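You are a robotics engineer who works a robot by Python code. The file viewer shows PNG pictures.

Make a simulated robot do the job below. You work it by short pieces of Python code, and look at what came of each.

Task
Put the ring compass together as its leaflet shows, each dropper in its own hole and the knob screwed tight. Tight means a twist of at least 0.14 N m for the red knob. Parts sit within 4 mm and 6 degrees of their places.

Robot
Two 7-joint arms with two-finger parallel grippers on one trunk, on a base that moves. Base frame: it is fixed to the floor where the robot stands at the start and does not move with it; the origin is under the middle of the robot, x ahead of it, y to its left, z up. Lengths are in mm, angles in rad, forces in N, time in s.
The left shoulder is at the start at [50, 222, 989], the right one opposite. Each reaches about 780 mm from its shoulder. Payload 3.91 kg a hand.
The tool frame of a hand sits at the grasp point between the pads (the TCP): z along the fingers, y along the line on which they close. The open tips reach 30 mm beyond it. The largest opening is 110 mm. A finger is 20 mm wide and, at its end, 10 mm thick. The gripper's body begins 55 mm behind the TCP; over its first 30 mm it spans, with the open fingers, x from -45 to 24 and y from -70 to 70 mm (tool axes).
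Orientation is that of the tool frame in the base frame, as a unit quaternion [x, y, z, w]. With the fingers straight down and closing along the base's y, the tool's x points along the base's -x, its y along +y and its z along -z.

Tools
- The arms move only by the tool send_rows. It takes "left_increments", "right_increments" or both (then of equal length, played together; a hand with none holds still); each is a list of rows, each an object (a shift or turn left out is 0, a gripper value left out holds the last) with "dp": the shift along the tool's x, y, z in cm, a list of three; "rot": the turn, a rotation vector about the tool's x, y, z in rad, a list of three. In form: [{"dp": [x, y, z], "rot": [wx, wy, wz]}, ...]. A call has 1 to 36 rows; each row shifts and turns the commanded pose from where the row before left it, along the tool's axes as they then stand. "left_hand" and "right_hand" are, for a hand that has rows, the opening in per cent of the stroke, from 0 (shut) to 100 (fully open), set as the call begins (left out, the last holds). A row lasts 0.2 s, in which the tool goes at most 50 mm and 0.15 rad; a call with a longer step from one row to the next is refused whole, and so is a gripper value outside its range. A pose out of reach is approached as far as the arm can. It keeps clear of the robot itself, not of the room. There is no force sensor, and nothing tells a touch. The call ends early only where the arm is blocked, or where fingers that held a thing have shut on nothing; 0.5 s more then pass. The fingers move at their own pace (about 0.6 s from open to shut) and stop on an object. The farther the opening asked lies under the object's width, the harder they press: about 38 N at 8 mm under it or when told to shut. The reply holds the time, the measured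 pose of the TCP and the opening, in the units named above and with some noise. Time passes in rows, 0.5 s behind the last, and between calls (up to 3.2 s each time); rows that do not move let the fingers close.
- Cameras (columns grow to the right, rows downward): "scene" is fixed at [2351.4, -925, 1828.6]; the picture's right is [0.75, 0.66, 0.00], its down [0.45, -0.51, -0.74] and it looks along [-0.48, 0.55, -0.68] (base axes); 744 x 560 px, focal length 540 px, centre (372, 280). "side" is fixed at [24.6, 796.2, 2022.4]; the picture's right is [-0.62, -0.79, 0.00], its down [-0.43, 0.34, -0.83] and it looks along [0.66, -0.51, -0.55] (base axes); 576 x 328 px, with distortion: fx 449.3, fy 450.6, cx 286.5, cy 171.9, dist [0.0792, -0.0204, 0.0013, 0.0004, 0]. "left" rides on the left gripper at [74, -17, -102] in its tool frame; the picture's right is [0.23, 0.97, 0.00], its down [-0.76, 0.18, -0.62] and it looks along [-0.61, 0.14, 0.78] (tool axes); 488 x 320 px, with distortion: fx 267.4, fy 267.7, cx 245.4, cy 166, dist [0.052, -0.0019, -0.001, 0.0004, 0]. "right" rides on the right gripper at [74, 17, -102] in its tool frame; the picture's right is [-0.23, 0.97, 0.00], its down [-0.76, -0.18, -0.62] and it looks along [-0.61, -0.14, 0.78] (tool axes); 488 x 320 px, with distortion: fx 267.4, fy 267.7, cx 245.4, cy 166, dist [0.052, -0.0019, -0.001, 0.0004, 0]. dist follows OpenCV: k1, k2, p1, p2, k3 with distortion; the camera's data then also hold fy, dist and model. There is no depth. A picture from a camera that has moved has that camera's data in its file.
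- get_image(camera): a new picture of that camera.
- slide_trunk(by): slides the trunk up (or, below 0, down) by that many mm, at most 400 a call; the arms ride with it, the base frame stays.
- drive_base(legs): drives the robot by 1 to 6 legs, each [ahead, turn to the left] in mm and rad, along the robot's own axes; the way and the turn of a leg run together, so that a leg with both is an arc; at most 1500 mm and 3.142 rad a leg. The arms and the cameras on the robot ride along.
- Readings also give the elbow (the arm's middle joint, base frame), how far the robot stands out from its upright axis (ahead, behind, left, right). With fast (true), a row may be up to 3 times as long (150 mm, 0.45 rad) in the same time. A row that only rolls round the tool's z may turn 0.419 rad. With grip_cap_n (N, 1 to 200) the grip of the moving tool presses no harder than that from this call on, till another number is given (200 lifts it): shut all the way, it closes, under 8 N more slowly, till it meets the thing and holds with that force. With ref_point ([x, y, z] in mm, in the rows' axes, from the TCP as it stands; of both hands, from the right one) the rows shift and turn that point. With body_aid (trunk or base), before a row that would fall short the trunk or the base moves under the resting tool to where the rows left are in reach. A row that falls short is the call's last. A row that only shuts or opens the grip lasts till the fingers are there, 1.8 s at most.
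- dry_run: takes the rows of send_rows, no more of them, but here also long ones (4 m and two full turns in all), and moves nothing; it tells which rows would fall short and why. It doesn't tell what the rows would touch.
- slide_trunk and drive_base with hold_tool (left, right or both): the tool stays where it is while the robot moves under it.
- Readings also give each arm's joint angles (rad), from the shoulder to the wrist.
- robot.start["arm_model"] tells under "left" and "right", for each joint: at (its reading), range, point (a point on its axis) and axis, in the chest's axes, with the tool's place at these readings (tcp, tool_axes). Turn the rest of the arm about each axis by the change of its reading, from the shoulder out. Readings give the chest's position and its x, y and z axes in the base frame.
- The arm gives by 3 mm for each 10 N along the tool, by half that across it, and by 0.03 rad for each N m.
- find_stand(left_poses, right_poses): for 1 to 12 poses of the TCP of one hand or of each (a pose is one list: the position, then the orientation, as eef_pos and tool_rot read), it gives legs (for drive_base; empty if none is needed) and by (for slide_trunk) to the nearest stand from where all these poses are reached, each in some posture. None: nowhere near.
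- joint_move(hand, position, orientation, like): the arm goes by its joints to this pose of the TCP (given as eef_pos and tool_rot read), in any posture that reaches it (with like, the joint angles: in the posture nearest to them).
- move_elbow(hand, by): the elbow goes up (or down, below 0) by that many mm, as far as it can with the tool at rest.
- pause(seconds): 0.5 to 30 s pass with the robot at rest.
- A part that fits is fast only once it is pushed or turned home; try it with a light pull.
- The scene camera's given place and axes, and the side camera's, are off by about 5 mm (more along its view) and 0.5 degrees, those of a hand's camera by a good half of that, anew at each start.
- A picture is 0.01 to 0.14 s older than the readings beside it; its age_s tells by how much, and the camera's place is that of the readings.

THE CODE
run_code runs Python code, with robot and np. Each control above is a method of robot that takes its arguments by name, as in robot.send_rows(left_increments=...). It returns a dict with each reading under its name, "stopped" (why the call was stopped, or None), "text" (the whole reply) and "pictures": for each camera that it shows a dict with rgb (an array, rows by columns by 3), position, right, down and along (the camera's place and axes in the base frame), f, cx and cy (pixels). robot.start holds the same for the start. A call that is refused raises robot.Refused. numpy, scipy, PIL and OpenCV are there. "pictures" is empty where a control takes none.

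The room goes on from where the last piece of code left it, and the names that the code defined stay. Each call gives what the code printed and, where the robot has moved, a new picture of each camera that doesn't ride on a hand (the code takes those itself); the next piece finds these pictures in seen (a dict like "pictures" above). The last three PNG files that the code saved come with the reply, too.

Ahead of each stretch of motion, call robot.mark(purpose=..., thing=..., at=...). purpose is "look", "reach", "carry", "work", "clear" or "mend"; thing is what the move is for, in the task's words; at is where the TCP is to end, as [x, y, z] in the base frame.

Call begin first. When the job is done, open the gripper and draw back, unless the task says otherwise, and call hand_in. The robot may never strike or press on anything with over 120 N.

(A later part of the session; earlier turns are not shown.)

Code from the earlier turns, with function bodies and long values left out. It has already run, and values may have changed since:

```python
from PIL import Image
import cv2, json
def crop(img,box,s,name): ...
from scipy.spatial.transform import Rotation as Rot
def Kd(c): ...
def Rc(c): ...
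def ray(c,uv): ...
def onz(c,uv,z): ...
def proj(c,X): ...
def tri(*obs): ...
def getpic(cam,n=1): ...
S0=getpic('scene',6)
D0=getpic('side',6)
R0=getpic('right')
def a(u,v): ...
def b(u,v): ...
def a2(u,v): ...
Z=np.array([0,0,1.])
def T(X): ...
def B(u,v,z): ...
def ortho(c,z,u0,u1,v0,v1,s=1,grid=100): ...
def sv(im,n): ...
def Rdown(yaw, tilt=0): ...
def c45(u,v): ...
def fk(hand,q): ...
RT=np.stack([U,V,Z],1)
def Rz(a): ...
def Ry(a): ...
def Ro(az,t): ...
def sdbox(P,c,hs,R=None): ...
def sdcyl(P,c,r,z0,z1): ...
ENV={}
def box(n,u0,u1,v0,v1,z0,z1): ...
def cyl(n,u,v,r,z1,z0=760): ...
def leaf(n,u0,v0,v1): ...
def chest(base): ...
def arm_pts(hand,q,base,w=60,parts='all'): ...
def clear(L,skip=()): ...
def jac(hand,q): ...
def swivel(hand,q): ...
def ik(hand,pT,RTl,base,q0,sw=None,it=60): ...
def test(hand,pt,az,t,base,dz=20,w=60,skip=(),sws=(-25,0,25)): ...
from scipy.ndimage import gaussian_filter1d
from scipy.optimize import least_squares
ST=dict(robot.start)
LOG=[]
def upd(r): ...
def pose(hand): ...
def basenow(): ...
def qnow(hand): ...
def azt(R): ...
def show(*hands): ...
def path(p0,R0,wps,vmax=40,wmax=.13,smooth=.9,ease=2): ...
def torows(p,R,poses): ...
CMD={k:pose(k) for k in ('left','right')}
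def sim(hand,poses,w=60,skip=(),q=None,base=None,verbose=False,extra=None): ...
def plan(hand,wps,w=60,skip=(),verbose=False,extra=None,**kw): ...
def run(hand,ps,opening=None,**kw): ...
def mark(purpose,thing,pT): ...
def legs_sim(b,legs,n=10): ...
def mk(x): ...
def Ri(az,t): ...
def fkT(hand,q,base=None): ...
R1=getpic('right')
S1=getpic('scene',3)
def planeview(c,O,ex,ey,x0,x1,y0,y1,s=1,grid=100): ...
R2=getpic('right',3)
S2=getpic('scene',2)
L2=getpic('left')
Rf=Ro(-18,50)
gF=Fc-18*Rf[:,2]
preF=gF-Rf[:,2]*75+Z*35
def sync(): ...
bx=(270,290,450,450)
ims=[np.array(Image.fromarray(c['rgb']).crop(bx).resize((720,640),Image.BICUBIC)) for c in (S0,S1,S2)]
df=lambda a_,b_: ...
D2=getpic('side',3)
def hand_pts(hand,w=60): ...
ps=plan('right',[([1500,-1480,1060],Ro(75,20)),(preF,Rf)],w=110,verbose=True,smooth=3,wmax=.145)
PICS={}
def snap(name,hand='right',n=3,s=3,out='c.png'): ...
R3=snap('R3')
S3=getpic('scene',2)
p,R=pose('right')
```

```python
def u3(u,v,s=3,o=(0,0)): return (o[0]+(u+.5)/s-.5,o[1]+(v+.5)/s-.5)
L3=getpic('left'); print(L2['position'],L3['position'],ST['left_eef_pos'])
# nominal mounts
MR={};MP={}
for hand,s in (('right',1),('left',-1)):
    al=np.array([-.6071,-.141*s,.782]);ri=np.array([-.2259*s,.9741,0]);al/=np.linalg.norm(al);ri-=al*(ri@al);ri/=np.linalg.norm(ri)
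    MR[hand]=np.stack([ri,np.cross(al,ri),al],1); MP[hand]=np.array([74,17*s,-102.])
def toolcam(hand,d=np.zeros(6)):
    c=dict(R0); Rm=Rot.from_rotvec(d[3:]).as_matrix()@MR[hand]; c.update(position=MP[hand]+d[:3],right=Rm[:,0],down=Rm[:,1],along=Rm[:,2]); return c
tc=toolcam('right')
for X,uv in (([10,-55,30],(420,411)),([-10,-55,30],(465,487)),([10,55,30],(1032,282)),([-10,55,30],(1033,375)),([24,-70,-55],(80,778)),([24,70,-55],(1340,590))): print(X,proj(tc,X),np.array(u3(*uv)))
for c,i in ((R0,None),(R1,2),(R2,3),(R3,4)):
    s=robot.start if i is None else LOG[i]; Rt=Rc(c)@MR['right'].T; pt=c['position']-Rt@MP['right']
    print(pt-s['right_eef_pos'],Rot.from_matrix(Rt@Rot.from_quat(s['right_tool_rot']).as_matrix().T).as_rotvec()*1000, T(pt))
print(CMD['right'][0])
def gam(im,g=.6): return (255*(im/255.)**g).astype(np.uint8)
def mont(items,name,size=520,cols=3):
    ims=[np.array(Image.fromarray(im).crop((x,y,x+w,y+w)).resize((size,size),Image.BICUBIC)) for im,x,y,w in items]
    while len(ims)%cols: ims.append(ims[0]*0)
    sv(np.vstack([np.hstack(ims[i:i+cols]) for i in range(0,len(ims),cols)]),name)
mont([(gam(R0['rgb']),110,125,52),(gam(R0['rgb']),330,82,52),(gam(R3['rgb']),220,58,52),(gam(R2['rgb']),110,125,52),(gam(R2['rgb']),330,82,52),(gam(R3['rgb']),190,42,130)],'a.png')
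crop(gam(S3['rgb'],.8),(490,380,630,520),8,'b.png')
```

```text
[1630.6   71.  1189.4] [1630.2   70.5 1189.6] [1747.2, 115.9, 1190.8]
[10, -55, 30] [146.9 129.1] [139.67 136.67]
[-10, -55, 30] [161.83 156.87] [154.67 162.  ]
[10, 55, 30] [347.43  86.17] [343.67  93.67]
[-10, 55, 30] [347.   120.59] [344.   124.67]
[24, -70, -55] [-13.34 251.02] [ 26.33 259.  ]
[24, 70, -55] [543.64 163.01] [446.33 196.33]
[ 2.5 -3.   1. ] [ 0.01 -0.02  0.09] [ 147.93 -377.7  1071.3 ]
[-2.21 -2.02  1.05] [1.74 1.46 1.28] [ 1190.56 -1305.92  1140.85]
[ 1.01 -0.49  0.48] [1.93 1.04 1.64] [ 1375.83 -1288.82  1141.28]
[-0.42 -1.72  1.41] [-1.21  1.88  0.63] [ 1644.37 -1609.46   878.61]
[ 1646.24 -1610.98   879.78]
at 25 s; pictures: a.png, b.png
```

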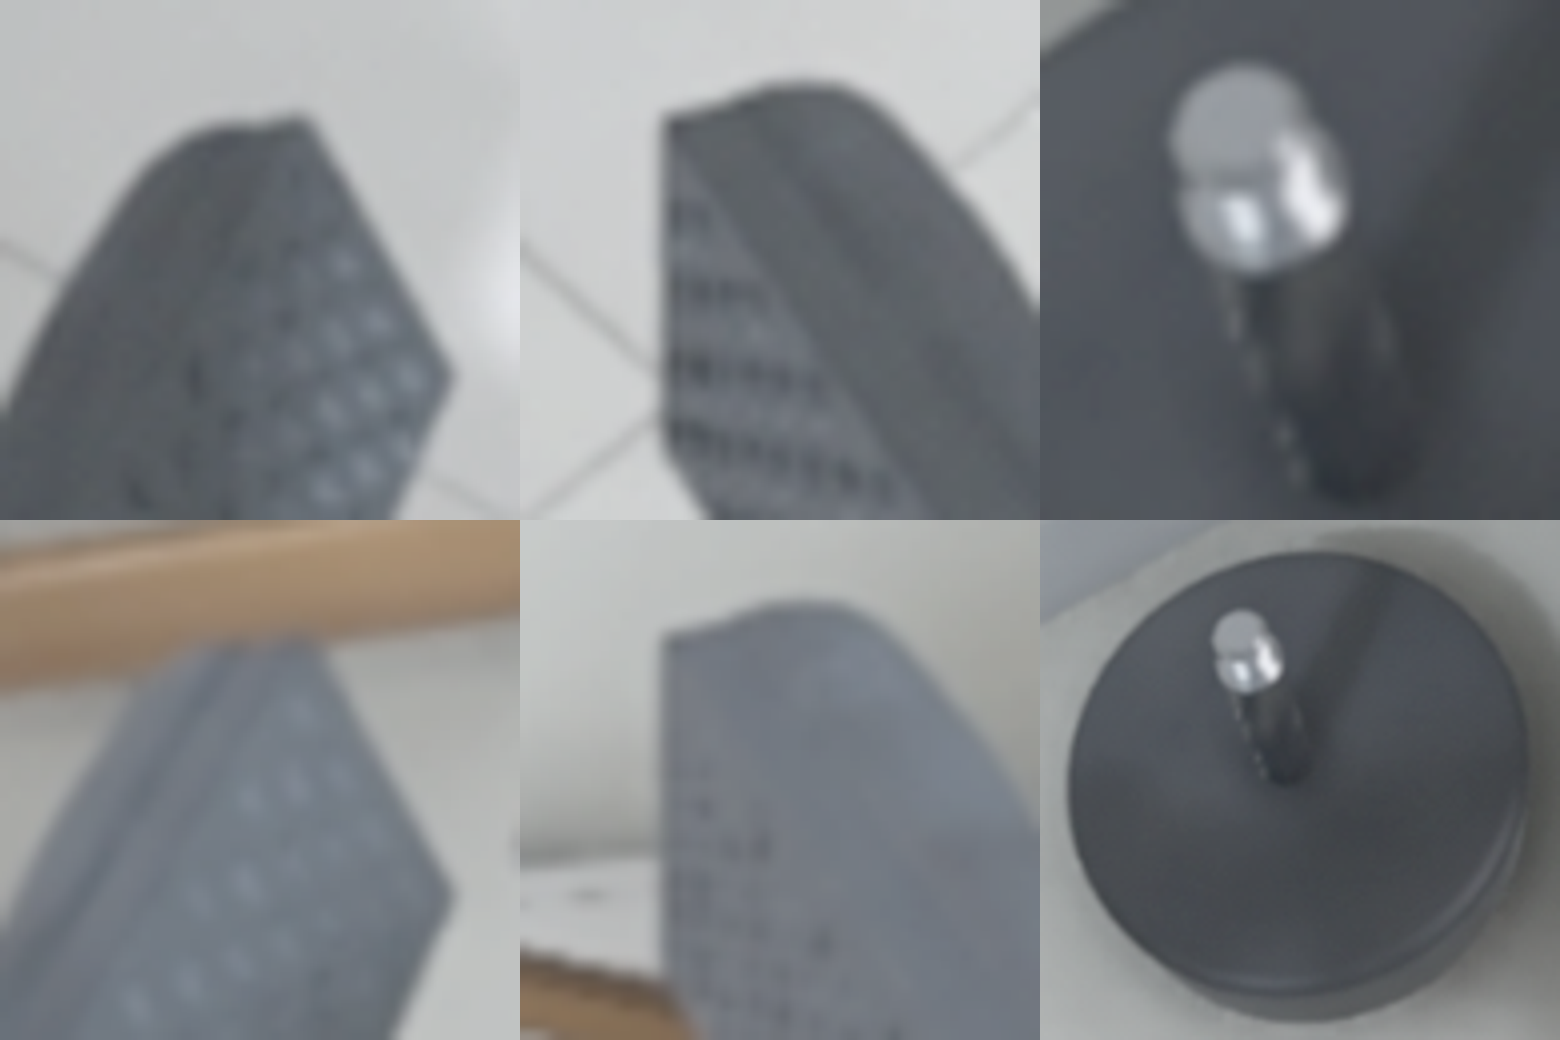

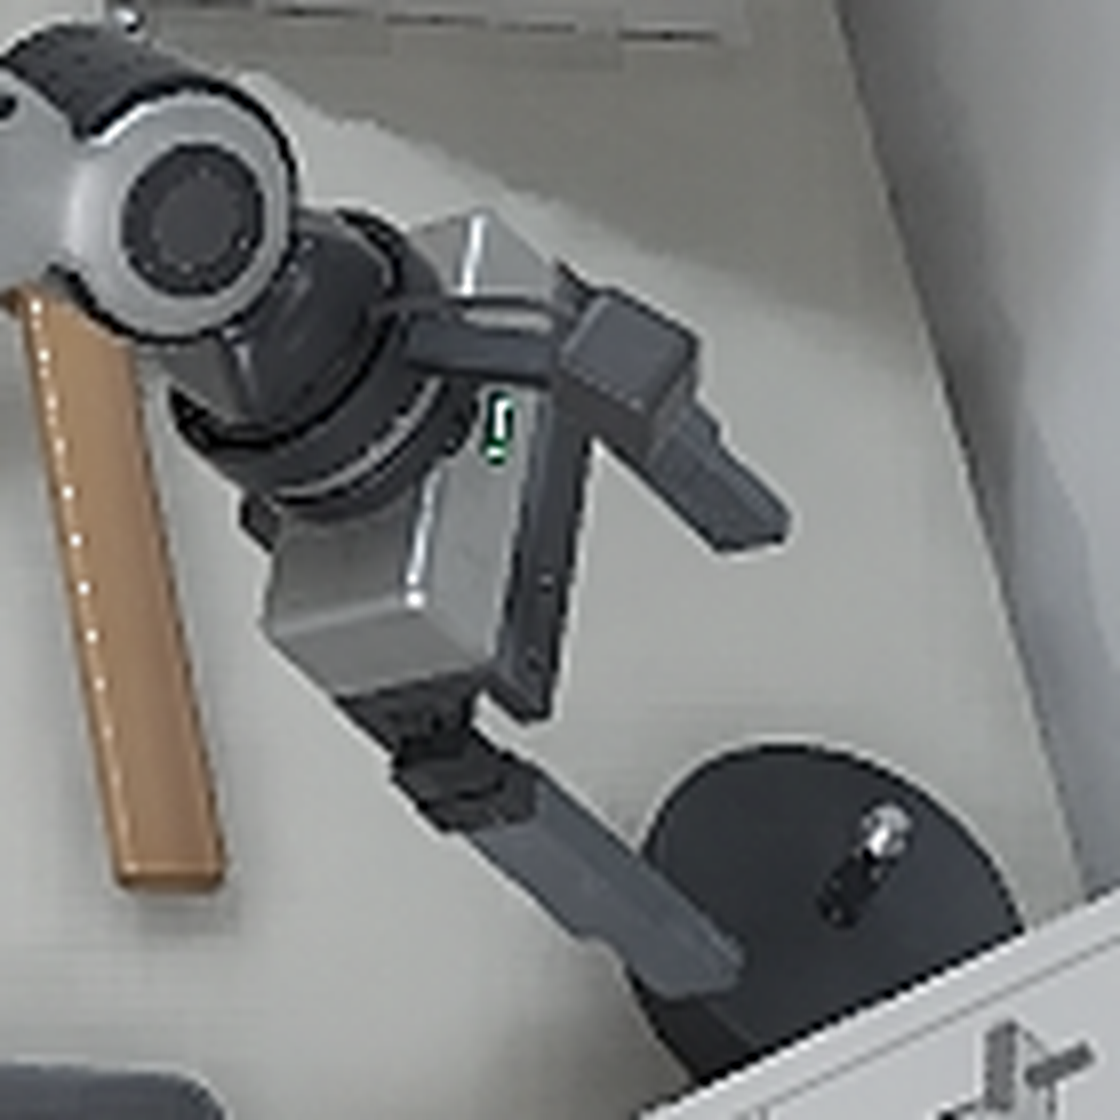

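```python
def Tcam(c):
    d=dict(c)
    for k in ('position','right','down','along'): d[k]=RT.T@c[k]
    return d
def meanpose(c,s,hand='right'):
    Rt=Rc(c)@MR[hand].T; Rt=Rot.from_matrix(Rt); R2_=Rot.from_quat(s[hand+'_tool_rot']); Rm=Rot.concatenate([Rt,R2_]).mean().as_matrix()
    pt=c['position']-Rm@MP[hand]; return T((pt+np.array(s[hand+'_eef_pos']))/2),RT.T@Rm
for n,c,i in (('R1',R1,2),('R2',R2,3),('R3',R3,4)): c['mp']=meanpose(c,LOG[i]); c['hand']='right'; PICS[n]=c
def snap(name,hand='right',n=3,s=3,out='c.png',g=.85):
    c=getpic(hand,n); c.pop('ims'); c['tool']=pose(hand); c['cmd']=CMD[hand]; c['open']=ST[hand+'_opening']; c['hand']=hand; c['mp']=meanpose(c,ST,hand); PICS[name]=c
    print(name,'mean pose - cmd',c['mp'][0]-c['cmd'][0],Rot.from_matrix(c['mp'][1]@c['cmd'][1].T).as_rotvec()*1000)
    if out: crop(gam(c['rgb'],g),(0,0,488,320),s,out)
    return c
OBS={'cap1':{'S':a2(316,190),'R1':u3(841,301)},
'knob':{'S':(426.9,418.9),'R1':u3(513,412),'R2':u3(361,113),'D':b(1039,429)},
'purple':{'S':(444.9,291.1),'R1':u3(1032,507),'R2':u3(1029,171)},
'green':{'S':a2(503,347),'R1':u3(579,560),'R2':u3(452,308),'D':b(965,393)},
'yellow':{'S':a2(493,202),'R1':u3(784,541),'R2':u3(716,277)},
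'axle':{'S':a2(616,302),'R2':u3(492,473),'D':b(902,357)},
'h72':{'S':a(446,676),'R2':u3(1367,95),'R1':u3(1290,406)},'h114':{'S':a(442,710),'R2':u3(1276,101)},'h0':{'S':a(451,621),'R1':u3(1412,402)},
'stud':{'S':u3(888,819,8,(490,380)),'R3':(231.9,70)},
'screw':{'S':a2(207,117),'R1':u3(1016,82),'D':b(1068,583)},'black':{'S':a2(346,668),'R1':u3(211,410),'D':b(1107,366)},
'br_br':{'S':a2(608,294),'R2':u3(686,383),'R1':u3(748,582)},'spacer':{'S':a(575,596),'R1':u3(1410,534)},
'br_bl':{'S':a(593,648),'R2':u3(1385,311)},
'cardfl':{'S':a2(311,338),'R1':u3(617,316),'D':b(1058,476)},'cardfl2':{'S':a2(176,280),'R1':u3(657,108),'D':b(1130,507)},
'blue':{'S':a(244,735),'D':b(1018,495)},'orange':{'S':a(342,738),'D':b(959,487)},'cl_tr':{'S':a(358,425),'D':b(874,443)}}
FING=[((1,-1),110,(139.9,136.0)),((-1,-1),110,(155.3,162.0)),((1,1),110,(343.7,93.4)),((-1,1),110,(343.7,125.8))]
TOOLOBS=[('R3',(-1,-1),110,u3(720,551,8,(490,380))),('R3',(1,-1),110,u3(786,540,8,(490,380)))]
def setcam(c,p,R):
    d={k:c[k] for k in ('f','cx','cy','fy','dist','rgb') if k in c}; d.update(position=p,right=R[:,0],down=R[:,1],along=R[:,2]); return d
rv=lambda v:cv2.Rodrigues(np.array(v,float))[0]
def fixcam(c,d): c=Tcam(c); return setcam(c,c['position']+d[:3],rv(d[3:]/1000)@Rot.from_matrix(Rc(c)).as_matrix())
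def handcam(c,m,e=np.zeros(6),tp=None):
    p,R=tp or c['mp']; R=rv(e[3:]/1000)@R; p=p+e[:3]; hd_=c['hand']; return setcam(c,p+R@(MP[hd_]+m[:3]),R@rv(m[3:]/1000)@MR[hd_])
def BA(verbose=True):
    names=sorted({k for o in OBS.values() for k in o if k[0]=='R'}); pn=list(OBS)
    def unpack(x):
        cams={'S':fixcam(S0,x[0:6]),'D':fixcam(D0,x[6:12])}
        for i,n in enumerate(names): cams[n]=handcam(PICS[n],x[12:18],x[20+6*i:26+6*i])
        return cams,x[20+6*len(names):].reshape(-1,3)
    x0=np.zeros(20+6*len(names)+3*len(pn)); cams,_=unpack(x0)
    x0[20+6*len(names):]=np.concatenate([tri(*[(cams[k],uv) for k,uv in OBS[n].items()])[0] for n in pn])
    def res(x):
        cams,X=unpack(x); r=[]
        for k,c in cams.items():
            idx=[i for i,n in enumerate(pn) if k in OBS[n]]
            r.append(((proj(c,X[idx])-np.array([OBS[pn[i]][k] for i in idx]))/.5).ravel())
        tc=setcam(R0,MP['right']+x[12:15],rv(x[15:18]/1000)@MR['right'])
        fp=lambda s,w:np.array([s[0]*(9.5+x[18]),s[1]*w/2,30+x[19]])
        for s,w,uv in FING: r.append((proj(tc,fp(s,w))-uv)/.4)
        for n,s,w,uv in TOOLOBS:
            i=names.index(n); e=x[20+6*i:26+6*i]; p,R=PICS[n]['mp']; r.append((proj(cams['S'],p+e[:3]+R@fp(s,w))-uv)/.6)
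        r+=[x[0:3]/6,x[3:6]/9,x[6:9]/6,x[9:12]/9,x[12:15]/3,x[15:18]/5,[x[18]/1,x[19]/1]]
        for i in range(len(names)): r+=[x[20+6*i:23+6*i]/.8,x[23+6*i:26+6*i]/1.2]
        return np.concatenate(r)
    s=least_squares(res,x0,loss='soft_l1',f_scale=2); cams,X=unpack(s.x); sd=np.sqrt(np.diag(np.linalg.inv(s.jac.T@s.jac)))
    print('cost',s.cost,'S',s.x[:6],'D',s.x[6:12],'\nmount',s.x[12:18],'+-',sd[12:18],'finger',s.x[18:20])
    if verbose:
        for i,n in enumerate(names): print(n,s.x[20+6*i:26+6*i])
        for i,n in enumerate(pn): print(n,X[i],{k:round(float(np.linalg.norm(proj(cams[k],X[i])-uv)),1) for k,uv in OBS[n].items()})
    return cams,dict(zip(pn,X)),s.x[12:18].copy()
CAM,PT,MNT=BA()
```

```text
cost 20.9155640724412 S [-8.63  0.36 -6.19  7.23 -0.4   0.32] D [-0.77  0.61  0.81 -3.43 -0.31  0.51] 
mount [ 0.87  3.3   4.3   2.17 -3.65 -0.86] +- [0.47 0.61 1.11 3.37 3.45 2.21] finger [-0.08 -0.67]
R1 [ 0.46 -0.49  0.49 -0.44 -0.47  0.23]
R2 [-0.22  0.74 -0.23  0.12  0.27  0.13]
R3 [-0.09 -0.22 -0.16  0.    0.15 -0.1 ]
cap1 [ 1326.68 -1261.09   798.91] {'S': 0.3, 'R1': 0.2}
knob [ 1379.97 -1476.63   795.69] {'S': 0.2, 'R1': 0.7, 'R2': 0.6, 'D': 0.1}
purple [ 1418.05 -1169.92   893.73] {'S': 1.2, 'R1': 0.5, 'R2': 0.4}
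green [ 1463.79 -1446.08   849.56] {'S': 0.1, 'R1': 0.3, 'R2': 0.1, 'D': 0.3}
yellow [ 1464.3  -1308.5    849.41] {'S': 0.0, 'R1': 0.4, 'R2': 0.3}
axle [ 1537.2  -1437.58   896.8 ] {'S': 0.5, 'R2': 0.3, 'D': 0.3}
h72 [1440.58 -982.56  793.9 ] {'S': 0.1, 'R2': 0.1, 'R1': 0.2}
h114 [ 1436.08 -1025.24   795.34] {'S': 0.1, 'R2': 0.1}
h0 [1446.99 -911.88  794.51] {'S': 0.1, 'R1': 0.0}
stud [ 1706.16 -1627.9    851.74] {'S': 1.4, 'R3': 0.3}
screw [ 1228.78 -1167.07   782.3 ] {'S': 0.5, 'R1': 0.2, 'D': 0.3}
black [ 1355.14 -1666.23   794.28] {'S': 0.3, 'R1': 0.3, 'D': 0.1}
br_br [ 1559.88 -1343.51   786.36] {'S': 0.2, 'R2': 0.4, 'R1': 0.3}
spacer [1552.98 -881.01  803.85] {'S': 0.2, 'R1': 0.1}
br_bl [1568.21 -923.34  783.44] {'S': 0.6, 'R2': 0.3}
cardfl [ 1327.27 -1397.25   780.44] {'S': 0.4, 'R1': 0.4, 'D': 0.2}
cardfl2 [ 1216.43 -1349.69   781.01] {'S': 0.1, 'R1': 0.1, 'D': 0.3}
blue [ 1280.7  -1167.12   890.45] {'S': 0.0, 'D': 0.1}
orange [ 1350.84 -1166.05   891.  ] {'S': 0.1, 'D': 0.1}
cl_tr [1352.82 -989.1  1040.59] {'S': 0.0, 'D': 0.0}
at 25 s; pictures: none, as the robot has not moved
```

```python
from scipy.ndimage import map_coordinates
for n,(f,ar) in list(ENV.items()):
    if f is sdbox: ENV[n]=(f,(ar[0]+np.array([-8,1,10]),)+ar[1:])
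    else: ENV[n]=(f,(ar[0]+np.array([-8,1]),ar[1],ar[2]+10,ar[3]+10))
def circ(c,r,ang,R=np.eye(3)): return np.array(c)+r*(np.cos(ang)[:,None]*R[:,0]+np.sin(ang)[:,None]*R[:,1])
def edges(cam,P,N,rng=4,thr=4,img=None):
    img=(cam['rgb'] if img is None else img).astype(float); ts=np.arange(-rng,rng+.01,.25); out=[];ok=[]
    for p,n in zip(P,N):
        xy=p+ts[:,None]*n; pr=np.stack([map_coordinates(img[...,k],[xy[:,1],xy[:,0]],order=1,mode='nearest') for k in range(3)],1)
        g=np.linalg.norm(gaussian_filter1d(pr,2,axis=0,order=1,mode='nearest'),axis=1)*4; i=g.argmax()
        good=0<i<len(ts)-1 and g[i]>thr; t=ts[i]
        if good: t+=.25*.5*(g[i-1]-g[i+1])/(g[i-1]-2*g[i]+g[i+1]+1e-9)
        out.append(p+t*n); ok.append(good)
    return np.array(out),np.array(ok)
def fitcirc(model,x0,rngs=(5,3,2),prior=None,thr=4,draw=None,s=6):
    # model(x) -> list of (cam, points3d polyline)
    x=np.array(x0,float)
    for rng in rngs:
        data=[]
        for cam,X in model(x):
            P=proj(cam,X); Tn=np.gradient(P,axis=0); Tn/=np.linalg.norm(Tn,axis=1)[:,None]; N=Tn[:,::-1]*[1,-1]; E,ok=edges(cam,P,N,rng,thr); data.append((E,N,ok))
        def res(x):
            r=[(((proj(cam,X)-E)*N).sum(1))[ok] for (cam,X),(E,N,ok) in zip(model(x),data)]
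            if prior: r.append(np.atleast_1d(prior(x)))
            return np.concatenate(r)
        sol=least_squares(res,x,loss='cauchy',f_scale=.5); x=sol.x
    print('fit',x,'med res',round(float(np.median(np.abs(sol.fun))),2),'n',len(sol.fun))
    if draw:
        G={}
        for cam,X in model(x): G.setdefault(id(cam['rgb']),[cam,[]])[1].append(proj(cam,X))
        ims=[]
        for cam,Ps in G.values():
            A=np.vstack(Ps); m=(A.min(0)+A.max(0))/2; w=int((A.max(0)-A.min(0)).max()*1.25+10); x_,y_=(m-w/2).astype(int)
            im=np.array(Image.fromarray(gam(cam['rgb'],.75)).crop((x_,y_,x_+w,y_+w)).resize((600,600),Image.BICUBIC))
            for p in A: cv2.circle(im,tuple(int(round(k)) for k in (p-[x_,y_]+.5)*600/w-.5),1,(0,255,0),-1)
            ims.append(im)
        sv(np.hstack(ims),draw)
    return x
ar=lambda a0,a1,n=30:np.radians(np.linspace(a0,a1,n))
def mfoot(x):
    u,v,zt_,zb,r=x
    return [(CAM['R3'],circ([u,v,zt_],r,ar(-60,110,50))),(CAM['R3'],circ([u,v,zb],r,ar(130,215))),(CAM['S'],circ([u,v,zt_],r,ar(5,130))),(CAM['S'],circ([u,v,zb],r,ar(150,215)))]
xf=fitcirc(mfoot,[1706,-1628,805,779,44],rngs=(7,4,2),draw='a.png')
```

```text
fit [ 1700.51 -1631.52   809.59   782.78    44.07] med res 0.17 n 139
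at 25 s; pictures: a.png
```

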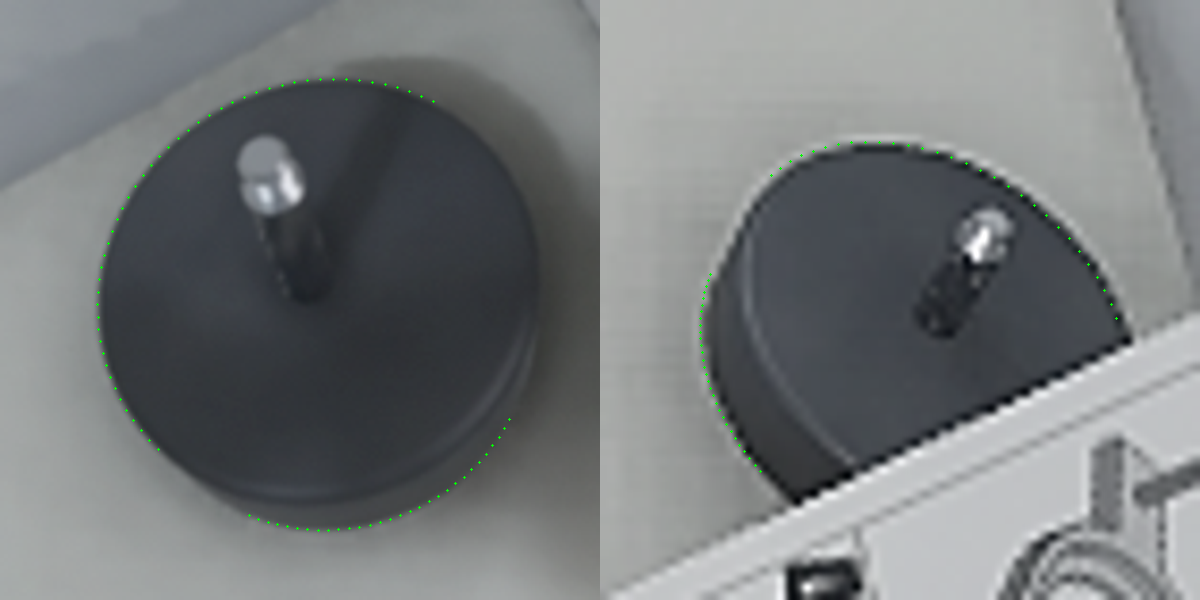

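```python
fw=lambda az:Rz(np.radians(az))[:,0]
gF=np.array([1701,-1631.5,814.])-12.5*fw(-18)+np.array([1,-1.5,0])
ps=plan('right',[(gF-fw(-18)*14+Z*25,Rf,22),(gF,Rf,12)],w=110,skip=('table',))
A0=np.array([1340,-1565.,0]); Ra=Ro(5,50); sF=A0+Z*814-12.5*fw(5)
q=sim('right',ps,110)
ps2=path(gF,Rf,[(gF+Z*50-fw(-18)*10,Rf,20),([1520,-1590,872],Ro(-8,50)),(sF+Z*40,Ra),(sF+Z*5,Ra,15)])
sim('right',ps2,88,q=q,verbose=True,skip=('table',)); print(robot.dry_run(right_increments=torows(*CMD['right'],ps+ps2))['text'])
```

```text
sim right 7 rows worst (31.0, 'sieveL', 58, 6) err 0.1 q end [ 1.58  0.96 -2.15  0.88 -1.76  0.33  0.71] sw 31
dry: every row is in reach
sim right 7 rows worst (11.1, 'table', 83, 6) err 0.1 q end [ 1.58  0.96 -2.15  0.88 -1.76  0.33  0.71] sw 31
0 [ 1689. -1629.   820.] [-18.  50.  -0.] [ 1.6   0.97 -2.16  0.9  -1.78  0.35  0.73] 30 0.1 (31.0, 'sieveL', 58)
1 [ 1686. -1628.   833.] [-18.  50.  -0.] [ 1.65  1.   -2.16  0.95 -1.8   0.38  0.74] 29 0.0 (31.8, 'sieveL', 58)
2 [ 1678. -1626.   850.] [-18.  50.  -0.] [ 1.71  1.05 -2.17  1.04 -1.86  0.42  0.77] 26 0.0 (36.4, 'sieveL', 58)
3 [ 1658. -1621.   862.] [-17.  50.  -0.] [ 1.79  1.14 -2.19  1.19 -1.96  0.47  0.83] 23 0.1 (42.8, 'sieveL', 90)
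4 [ 1625. -1614.   866.] [-15.  50.   0.] [ 1.87  1.28 -2.2   1.39 -2.08  0.51  0.87] 19 0.0 (47.4, 'sieveL', 84)
5 [ 1587. -1605.   869.] [-12.  50.  -0.] [ 1.93  1.43 -2.2   1.57 -2.16  0.57  0.85] 13 0.0 (54.1, 'handle', 83)
6 [ 1548. -1597.   870.] [-10.  50.  -0.] [ 1.98  1.58 -2.19  1.74 -2.2   0.62  0.78] 8 0.1 (45.2, 'handle', 71)
7 [ 1509. -1590.   870.] [-7. 50. -0.] [ 2.    1.74 -2.16  1.88 -2.19  0.66  0.67] 3 0.0 (44.8, 'handle', 71)
8 [ 1470. -1584.   867.] [-5. 50.  0.] [ 1.99  1.9  -2.12  2.   -2.16  0.68  0.53] -1 0.0 (49.4, 'handle', 71)
9 [ 1431. -1579.   864.] [-2. 50. -0.] [ 1.94  2.05 -2.07  2.1  -2.09  0.68  0.38] -3 0.1 (46.2, 'green', 72)
10 [ 1392. -1574.   860.] [ 1. 50.  0.] [ 1.87  2.19 -2.02  2.19 -1.99  0.65  0.21] -4 0.1 (50.3, 'knob', 71)
11 [ 1358. -1570.   855.] [ 3. 50. -0.] [ 1.8   2.31 -1.98  2.24 -1.87  0.61  0.04] -2 0.1 (39.4, 'knob', 71)
12 [ 1336. -1567.   846.] [ 4. 50.  0.] [ 1.76  2.38 -1.99  2.26 -1.79  0.57 -0.1 ] 0 0.0 (39.0, 'knob', 71)
13 [ 1329. -1566.   834.] [ 5. 50. -0.] [ 1.75  2.4  -2.04  2.26 -1.78  0.53 -0.15] 2 0.0 (35.8, 'knob', 72)
14 [ 1328. -1566.   824.] [ 5. 50. -0.] [ 1.76  2.4  -2.08  2.24 -1.8   0.5  -0.16] 3 0.0 (32.3, 'knob', 72)
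15 [ 1328. -1566.   819.] [ 5. 50. -0.] [ 1.77  2.4  -2.1   2.24 -1.81  0.49 -0.16] 3 0.1 (31.1, 'knob', 72)
sim right 16 rows worst (31.0, 'sieveL', 58, 0) err 0.1 q end [ 1.77  2.4  -2.1   2.24 -1.81  0.49 -0.16] sw 3
every row is in reach
at 25 s; pictures: scene, side
```

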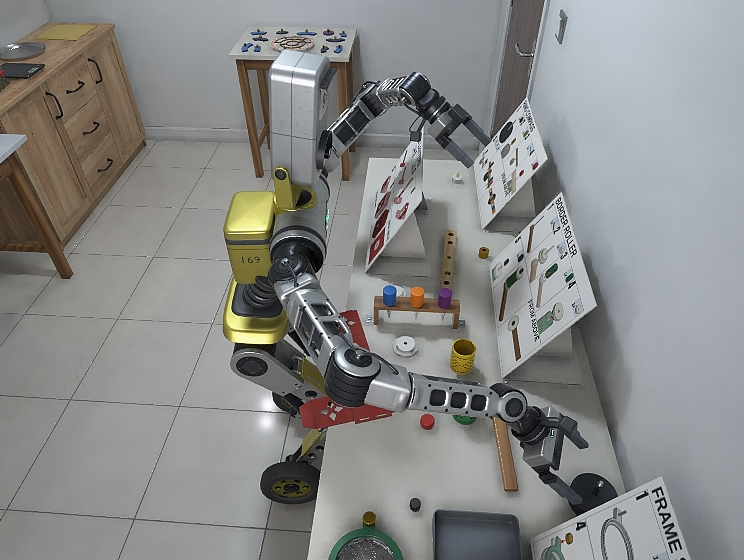

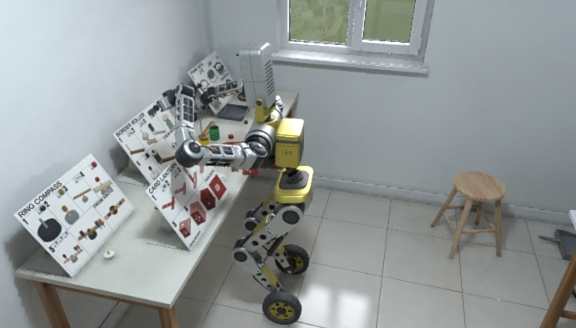

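```python
mark('reach','foot of the ring compass',gF)
r=run('right',ps)
R4=snap('R4'); CAM['R4']=handcam(R4,MNT)
def mfoot4(x):
    u,v,zt_,r=x
    return [(CAM['R3'],circ([u,v,zt_],r,ar(-60,110,50))),(CAM['R4'],circ([u,v,zt_],r,ar(-90,90,50)))]
xf=fitcirc(mfoot4,[1700.5,-1631.5,810,44],rngs=(7,4,2),draw='a.png')
p,R=R4['mp']; print(R.T@(xf[:3]-p))
```

```text
ran 7 stopped None dev [-0.64  1.65 -2.7 ] [ 0.9  3.4 -0.6] mrad
right [ 1689.47 -1627.48   811.3 ] (np.float64(-18.03), np.float64(49.8), np.float64(-0.01)) open 109.9 q [ 1.56  0.96 -2.12  0.87 -1.76  0.34  0.7 ] sw 30 clear (7.9, 'table', 83)
base [1011.297, -1114.063, 0.097, 1058.4] t 27.4 stopped None
R4 mean pose - cmd [-1.04  0.84 -2.62] [ 1.28  2.65 -0.59]
fit [ 1704.12 -1632.28   800.7     46.41] med res 0.18 n 100
[ 1.86 -0.87 18.77]
at 27 s; pictures: scene, side, c.png, a.png
```

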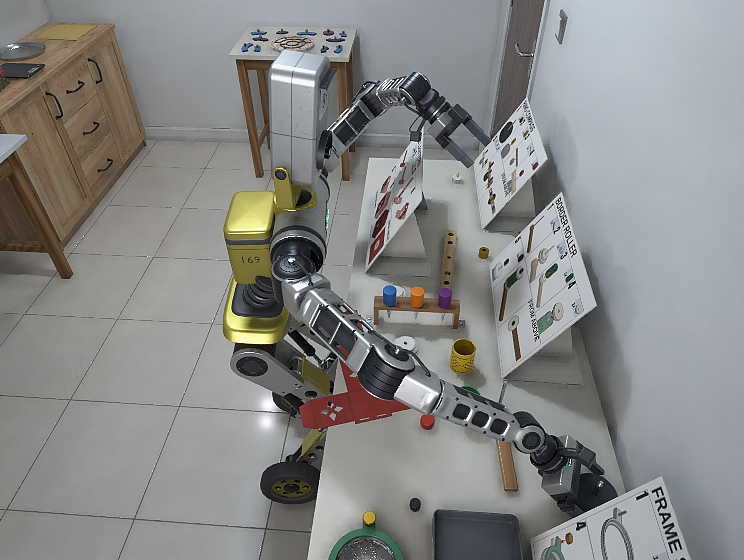

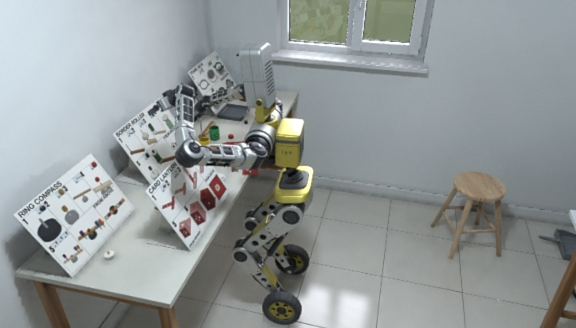

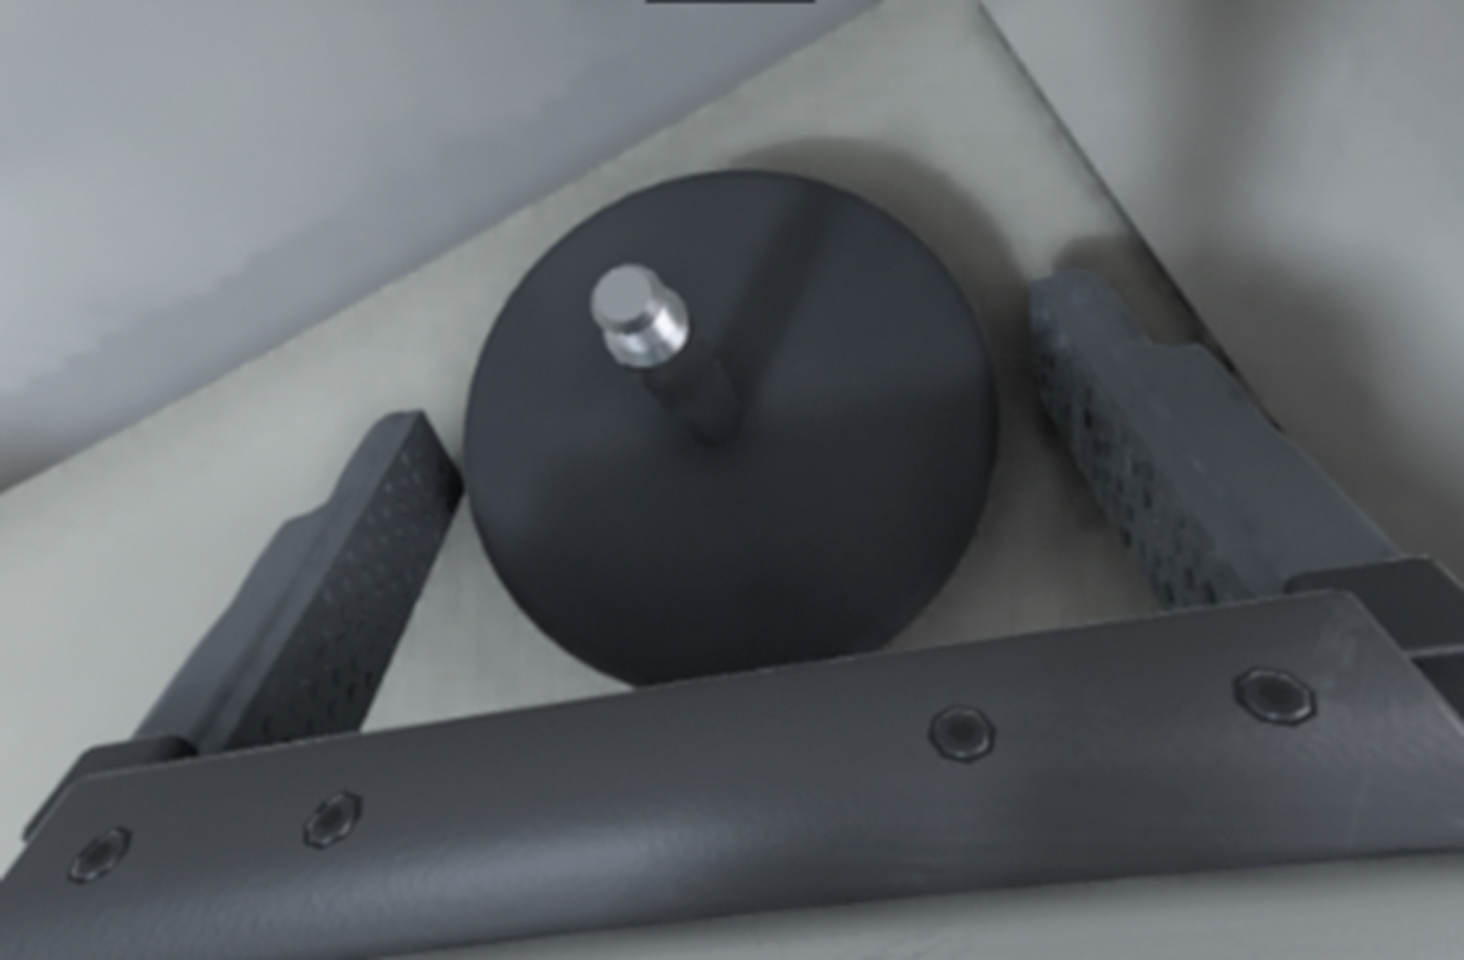

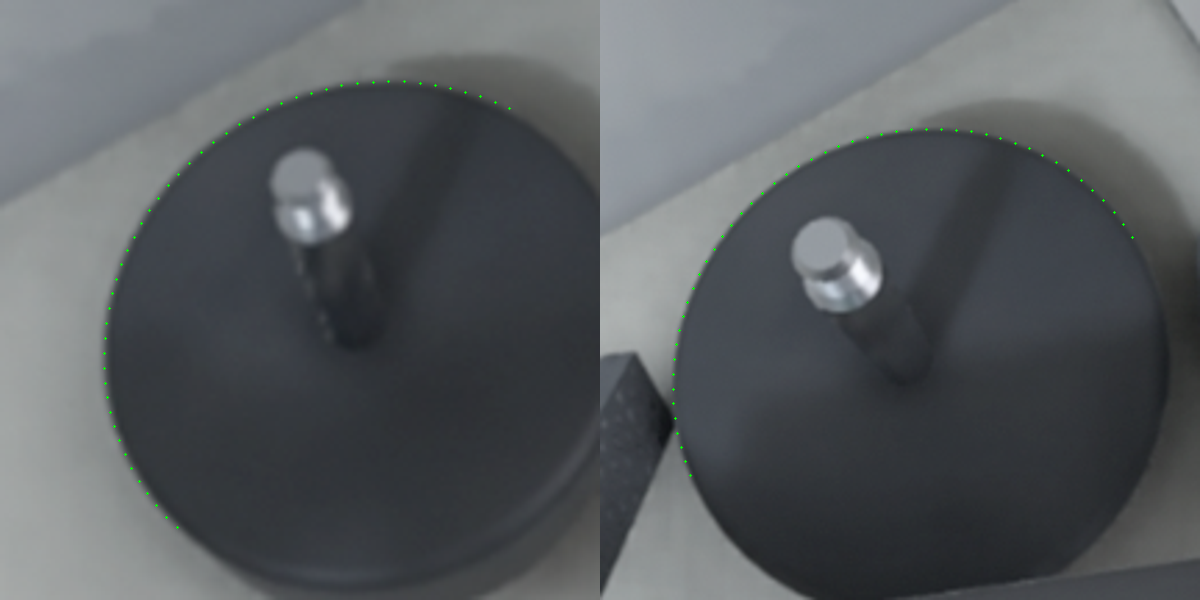

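```python
def grip(hand,opening,n=1,**kw):
    r=upd(robot.send_rows(**{hand+'_increments':[{}]*n,hand+'_hand':float(opening/110*100)},**kw)); show(hand); return r
r=grip('right',0,grip_cap_n=38)
R5=snap('R5'); CAM['R5']=handcam(R5,MNT)
```

```text
right [ 1689.37 -1627.78   811.7 ] (np.float64(-18.08), np.float64(49.78), np.float64(-0.11)) open 88.4 q [ 1.56  0.96 -2.12  0.87 -1.77  0.34  0.7 ] sw 30 clear (8.5, 'table', 71)
base [1011.376, -1114.124, 0.097, 1058.4] t 28.3 stopped None
R5 mean pose - cmd [-1.2   0.51 -2.19] [-0.12  3.45 -1.67]
at 28 s; pictures: scene, side, c.png
```

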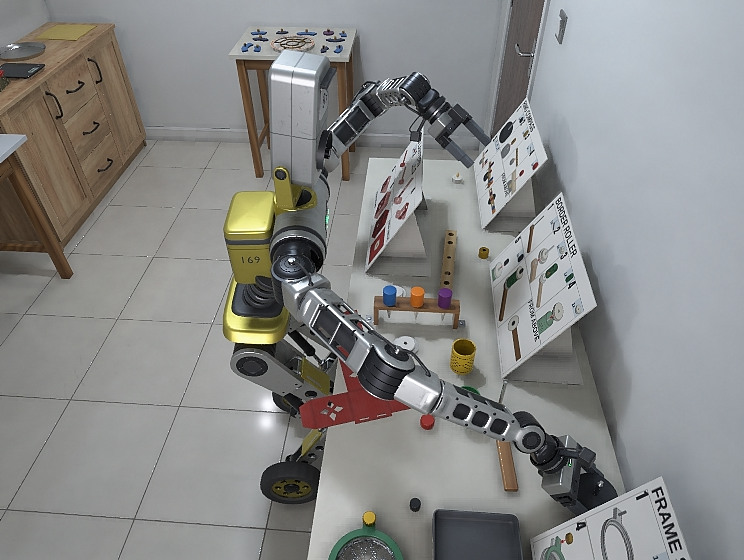

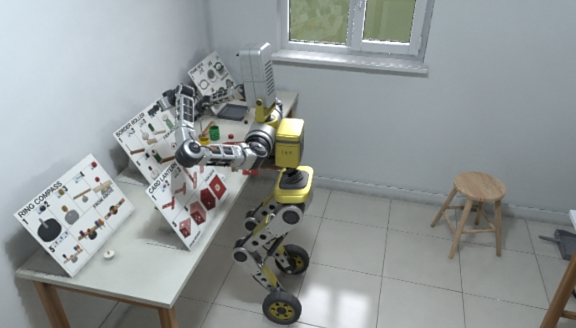

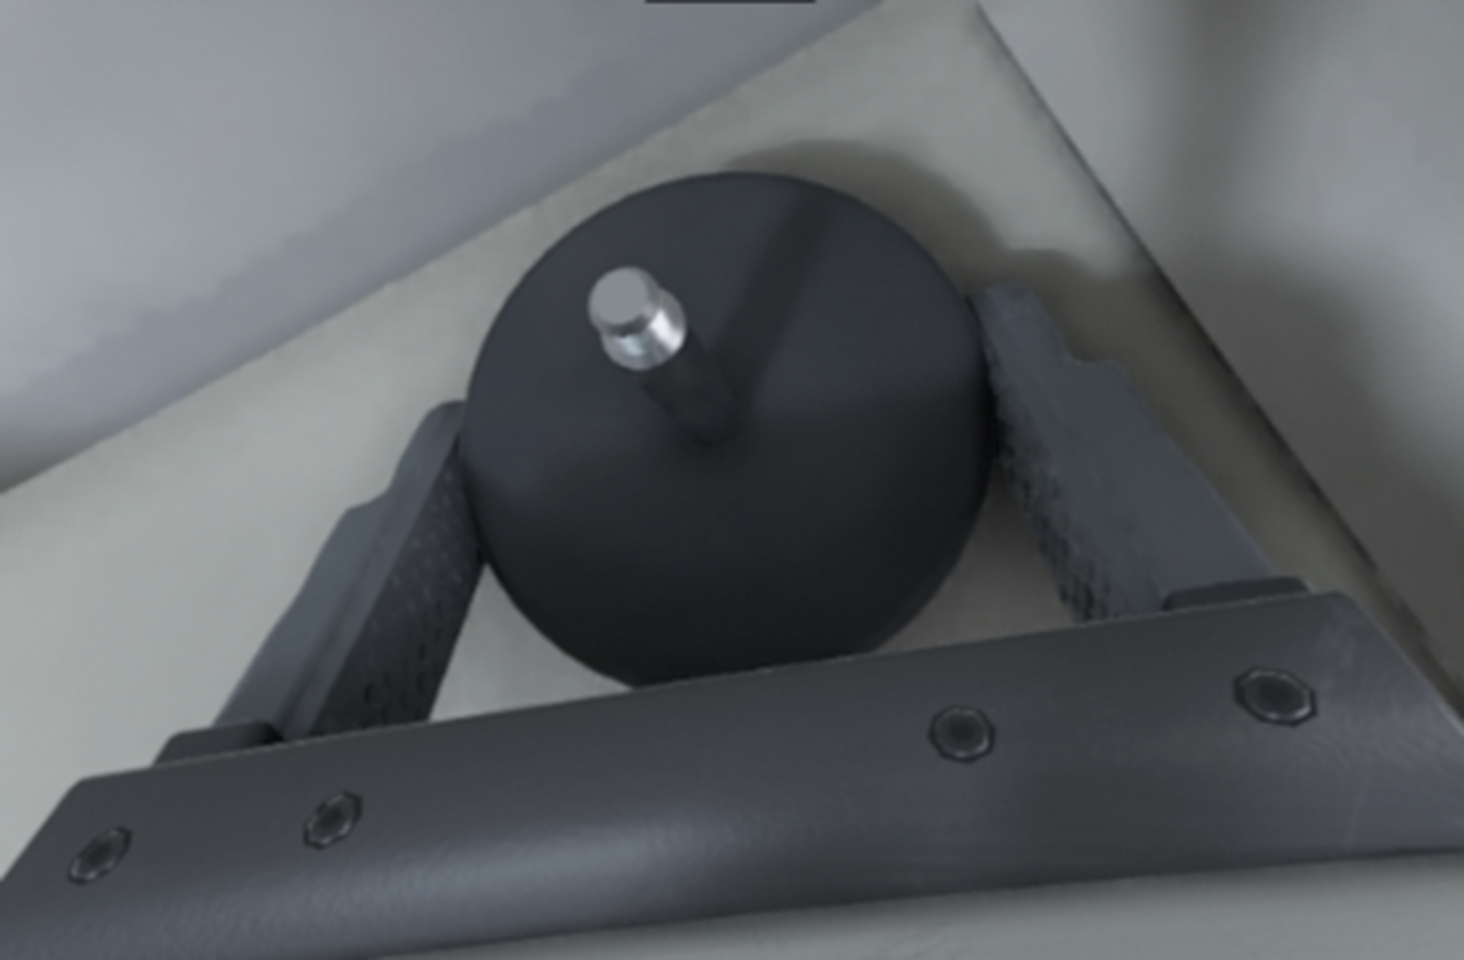

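```python
mark('carry','foot of the ring compass',sF)
ps=path(*CMD['right'],[(gF+Z*52-fw(-18)*12,Rf,16)])
r=run('right',ps); R6=snap('R6',s=2)
```

```text
ran 6 stopped None dev [ 2.07  1.04 -4.  ] [ 1.9 10.9  0.2] mrad
right [ 1680.77 -1624.39   862.  ] (np.float64(-17.99), np.float64(49.37), np.float64(-0.09)) open 88.4 q [ 1.72  1.06 -2.11  1.05 -1.86  0.48  0.73] sw 23 clear (40.0, 'sieveL', 58)
base [1012.904, -1112.772, 0.097, 1060.0] t 30.1 stopped None
R6 mean pose - cmd [ 0.82  0.51 -3.45] [ 2.74 10.79 -1.24]
at 30 s; pictures: scene, side, c.png
```

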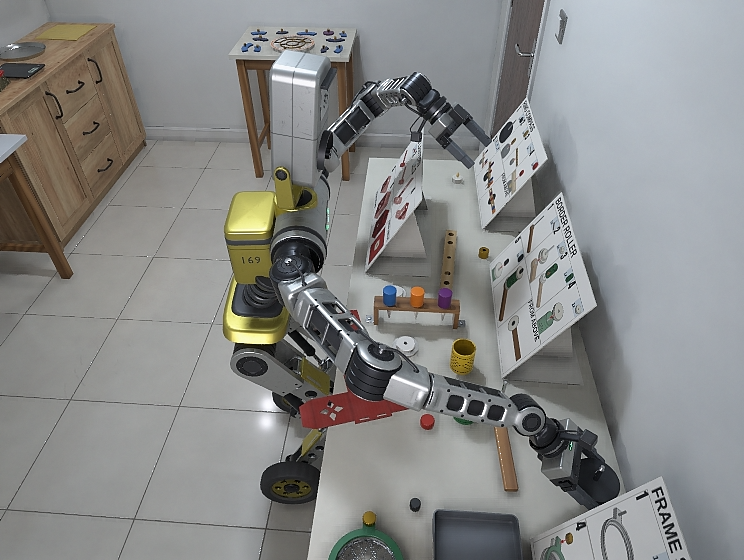

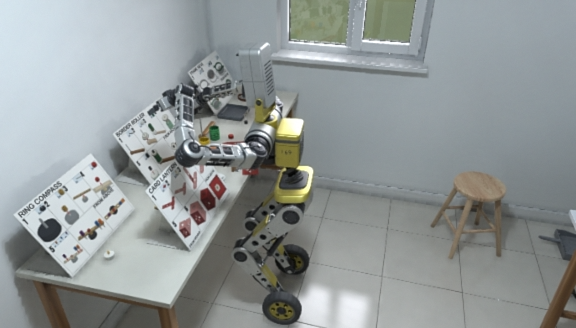

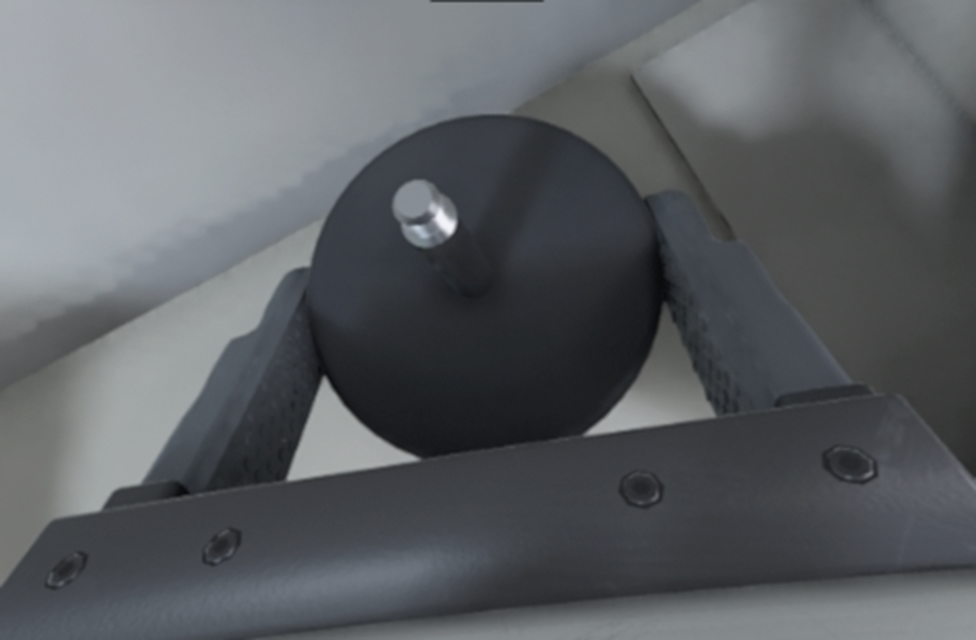

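```python
sF[2]=813
ps=path(*CMD['right'],[([1540,-1595,876],Ro(-9,50)),(sF+Z*42,Ra),(sF,Ra,12)],vmax=36)
sim('right',ps,88,skip=('table',))
r=run('right',ps); R7=snap('R7',s=2)
```

```text
sim right 16 rows worst (30.5, 'knob', 72, 15) err 0.1 q end [ 1.72  2.38 -2.11  2.22 -1.81  0.43 -0.15] sw 7
ran 16 stopped None dev [-0.51 -0.33 -1.1 ] [-0.5 -1.7 -0.5] mrad
right [ 1327.04 -1566.42   811.9 ] (np.float64(4.97), np.float64(50.09), np.float64(-0.04)) open 88.4 q [ 1.7   2.36 -2.1   2.22 -1.83  0.4  -0.12] sw 8 clear (10.8, 'table', 71)
base [1012.514, -1114.61, 0.097, 1059.7] t 33.5 stopped None
R7 mean pose - cmd [-0.57 -0.47 -0.5 ] [-0.69 -2.31 -2.37]
at 34 s; pictures: scene, side, c.png
```

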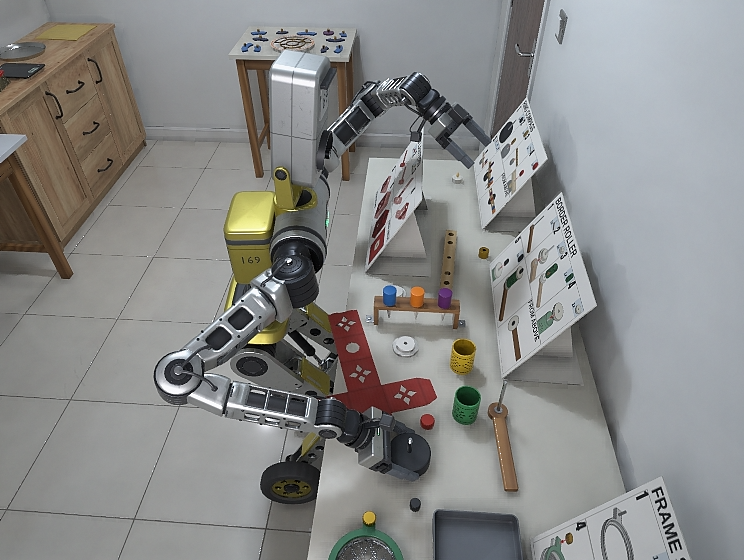

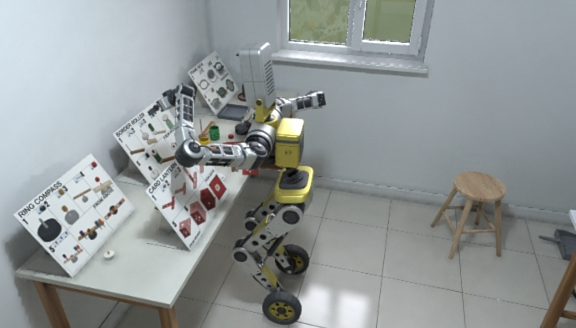

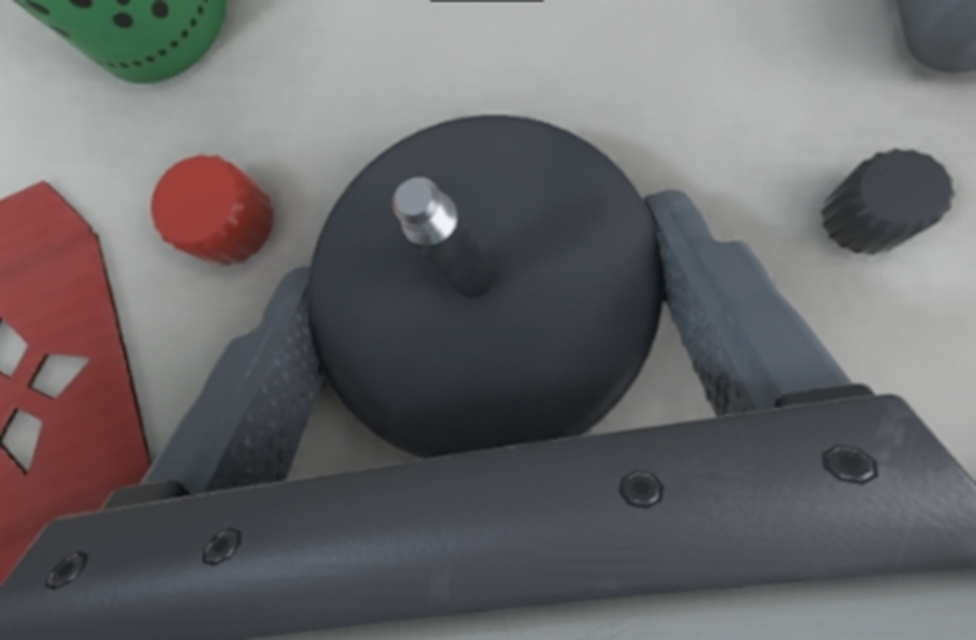

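```python
mark('clear','foot of the ring compass',sF)
r=grip('right',108); R8=snap('R8',out=None); S8=getpic('scene',3)
mont([(gam(R8['rgb']),70,70,65),(gam(R8['rgb']),185,80,52),(gam(R8['rgb']),410,65,65),(gam(S8['rgb']),398,428,26),(gam(S0['rgb']),402,492,26),(gam(R4['rgb']),185,80,52)],'a.png')
```

```text
right [ 1328.4  -1565.45   811.5 ] (np.float64(5.11), np.float64(50.21), np.float64(0.25)) open 107.9 q [ 1.69  2.36 -2.11  2.22 -1.81  0.39 -0.14] sw 8 clear (9.9, 'table', 83)
base [1010.426, -1112.398, 0.097, 1060.2] t 34.2 stopped None
R8 mean pose - cmd [-0.35  0.49 -1.24] [ 4.62 -2.68  2.64]
at 34 s; pictures: scene, side, a.png
```

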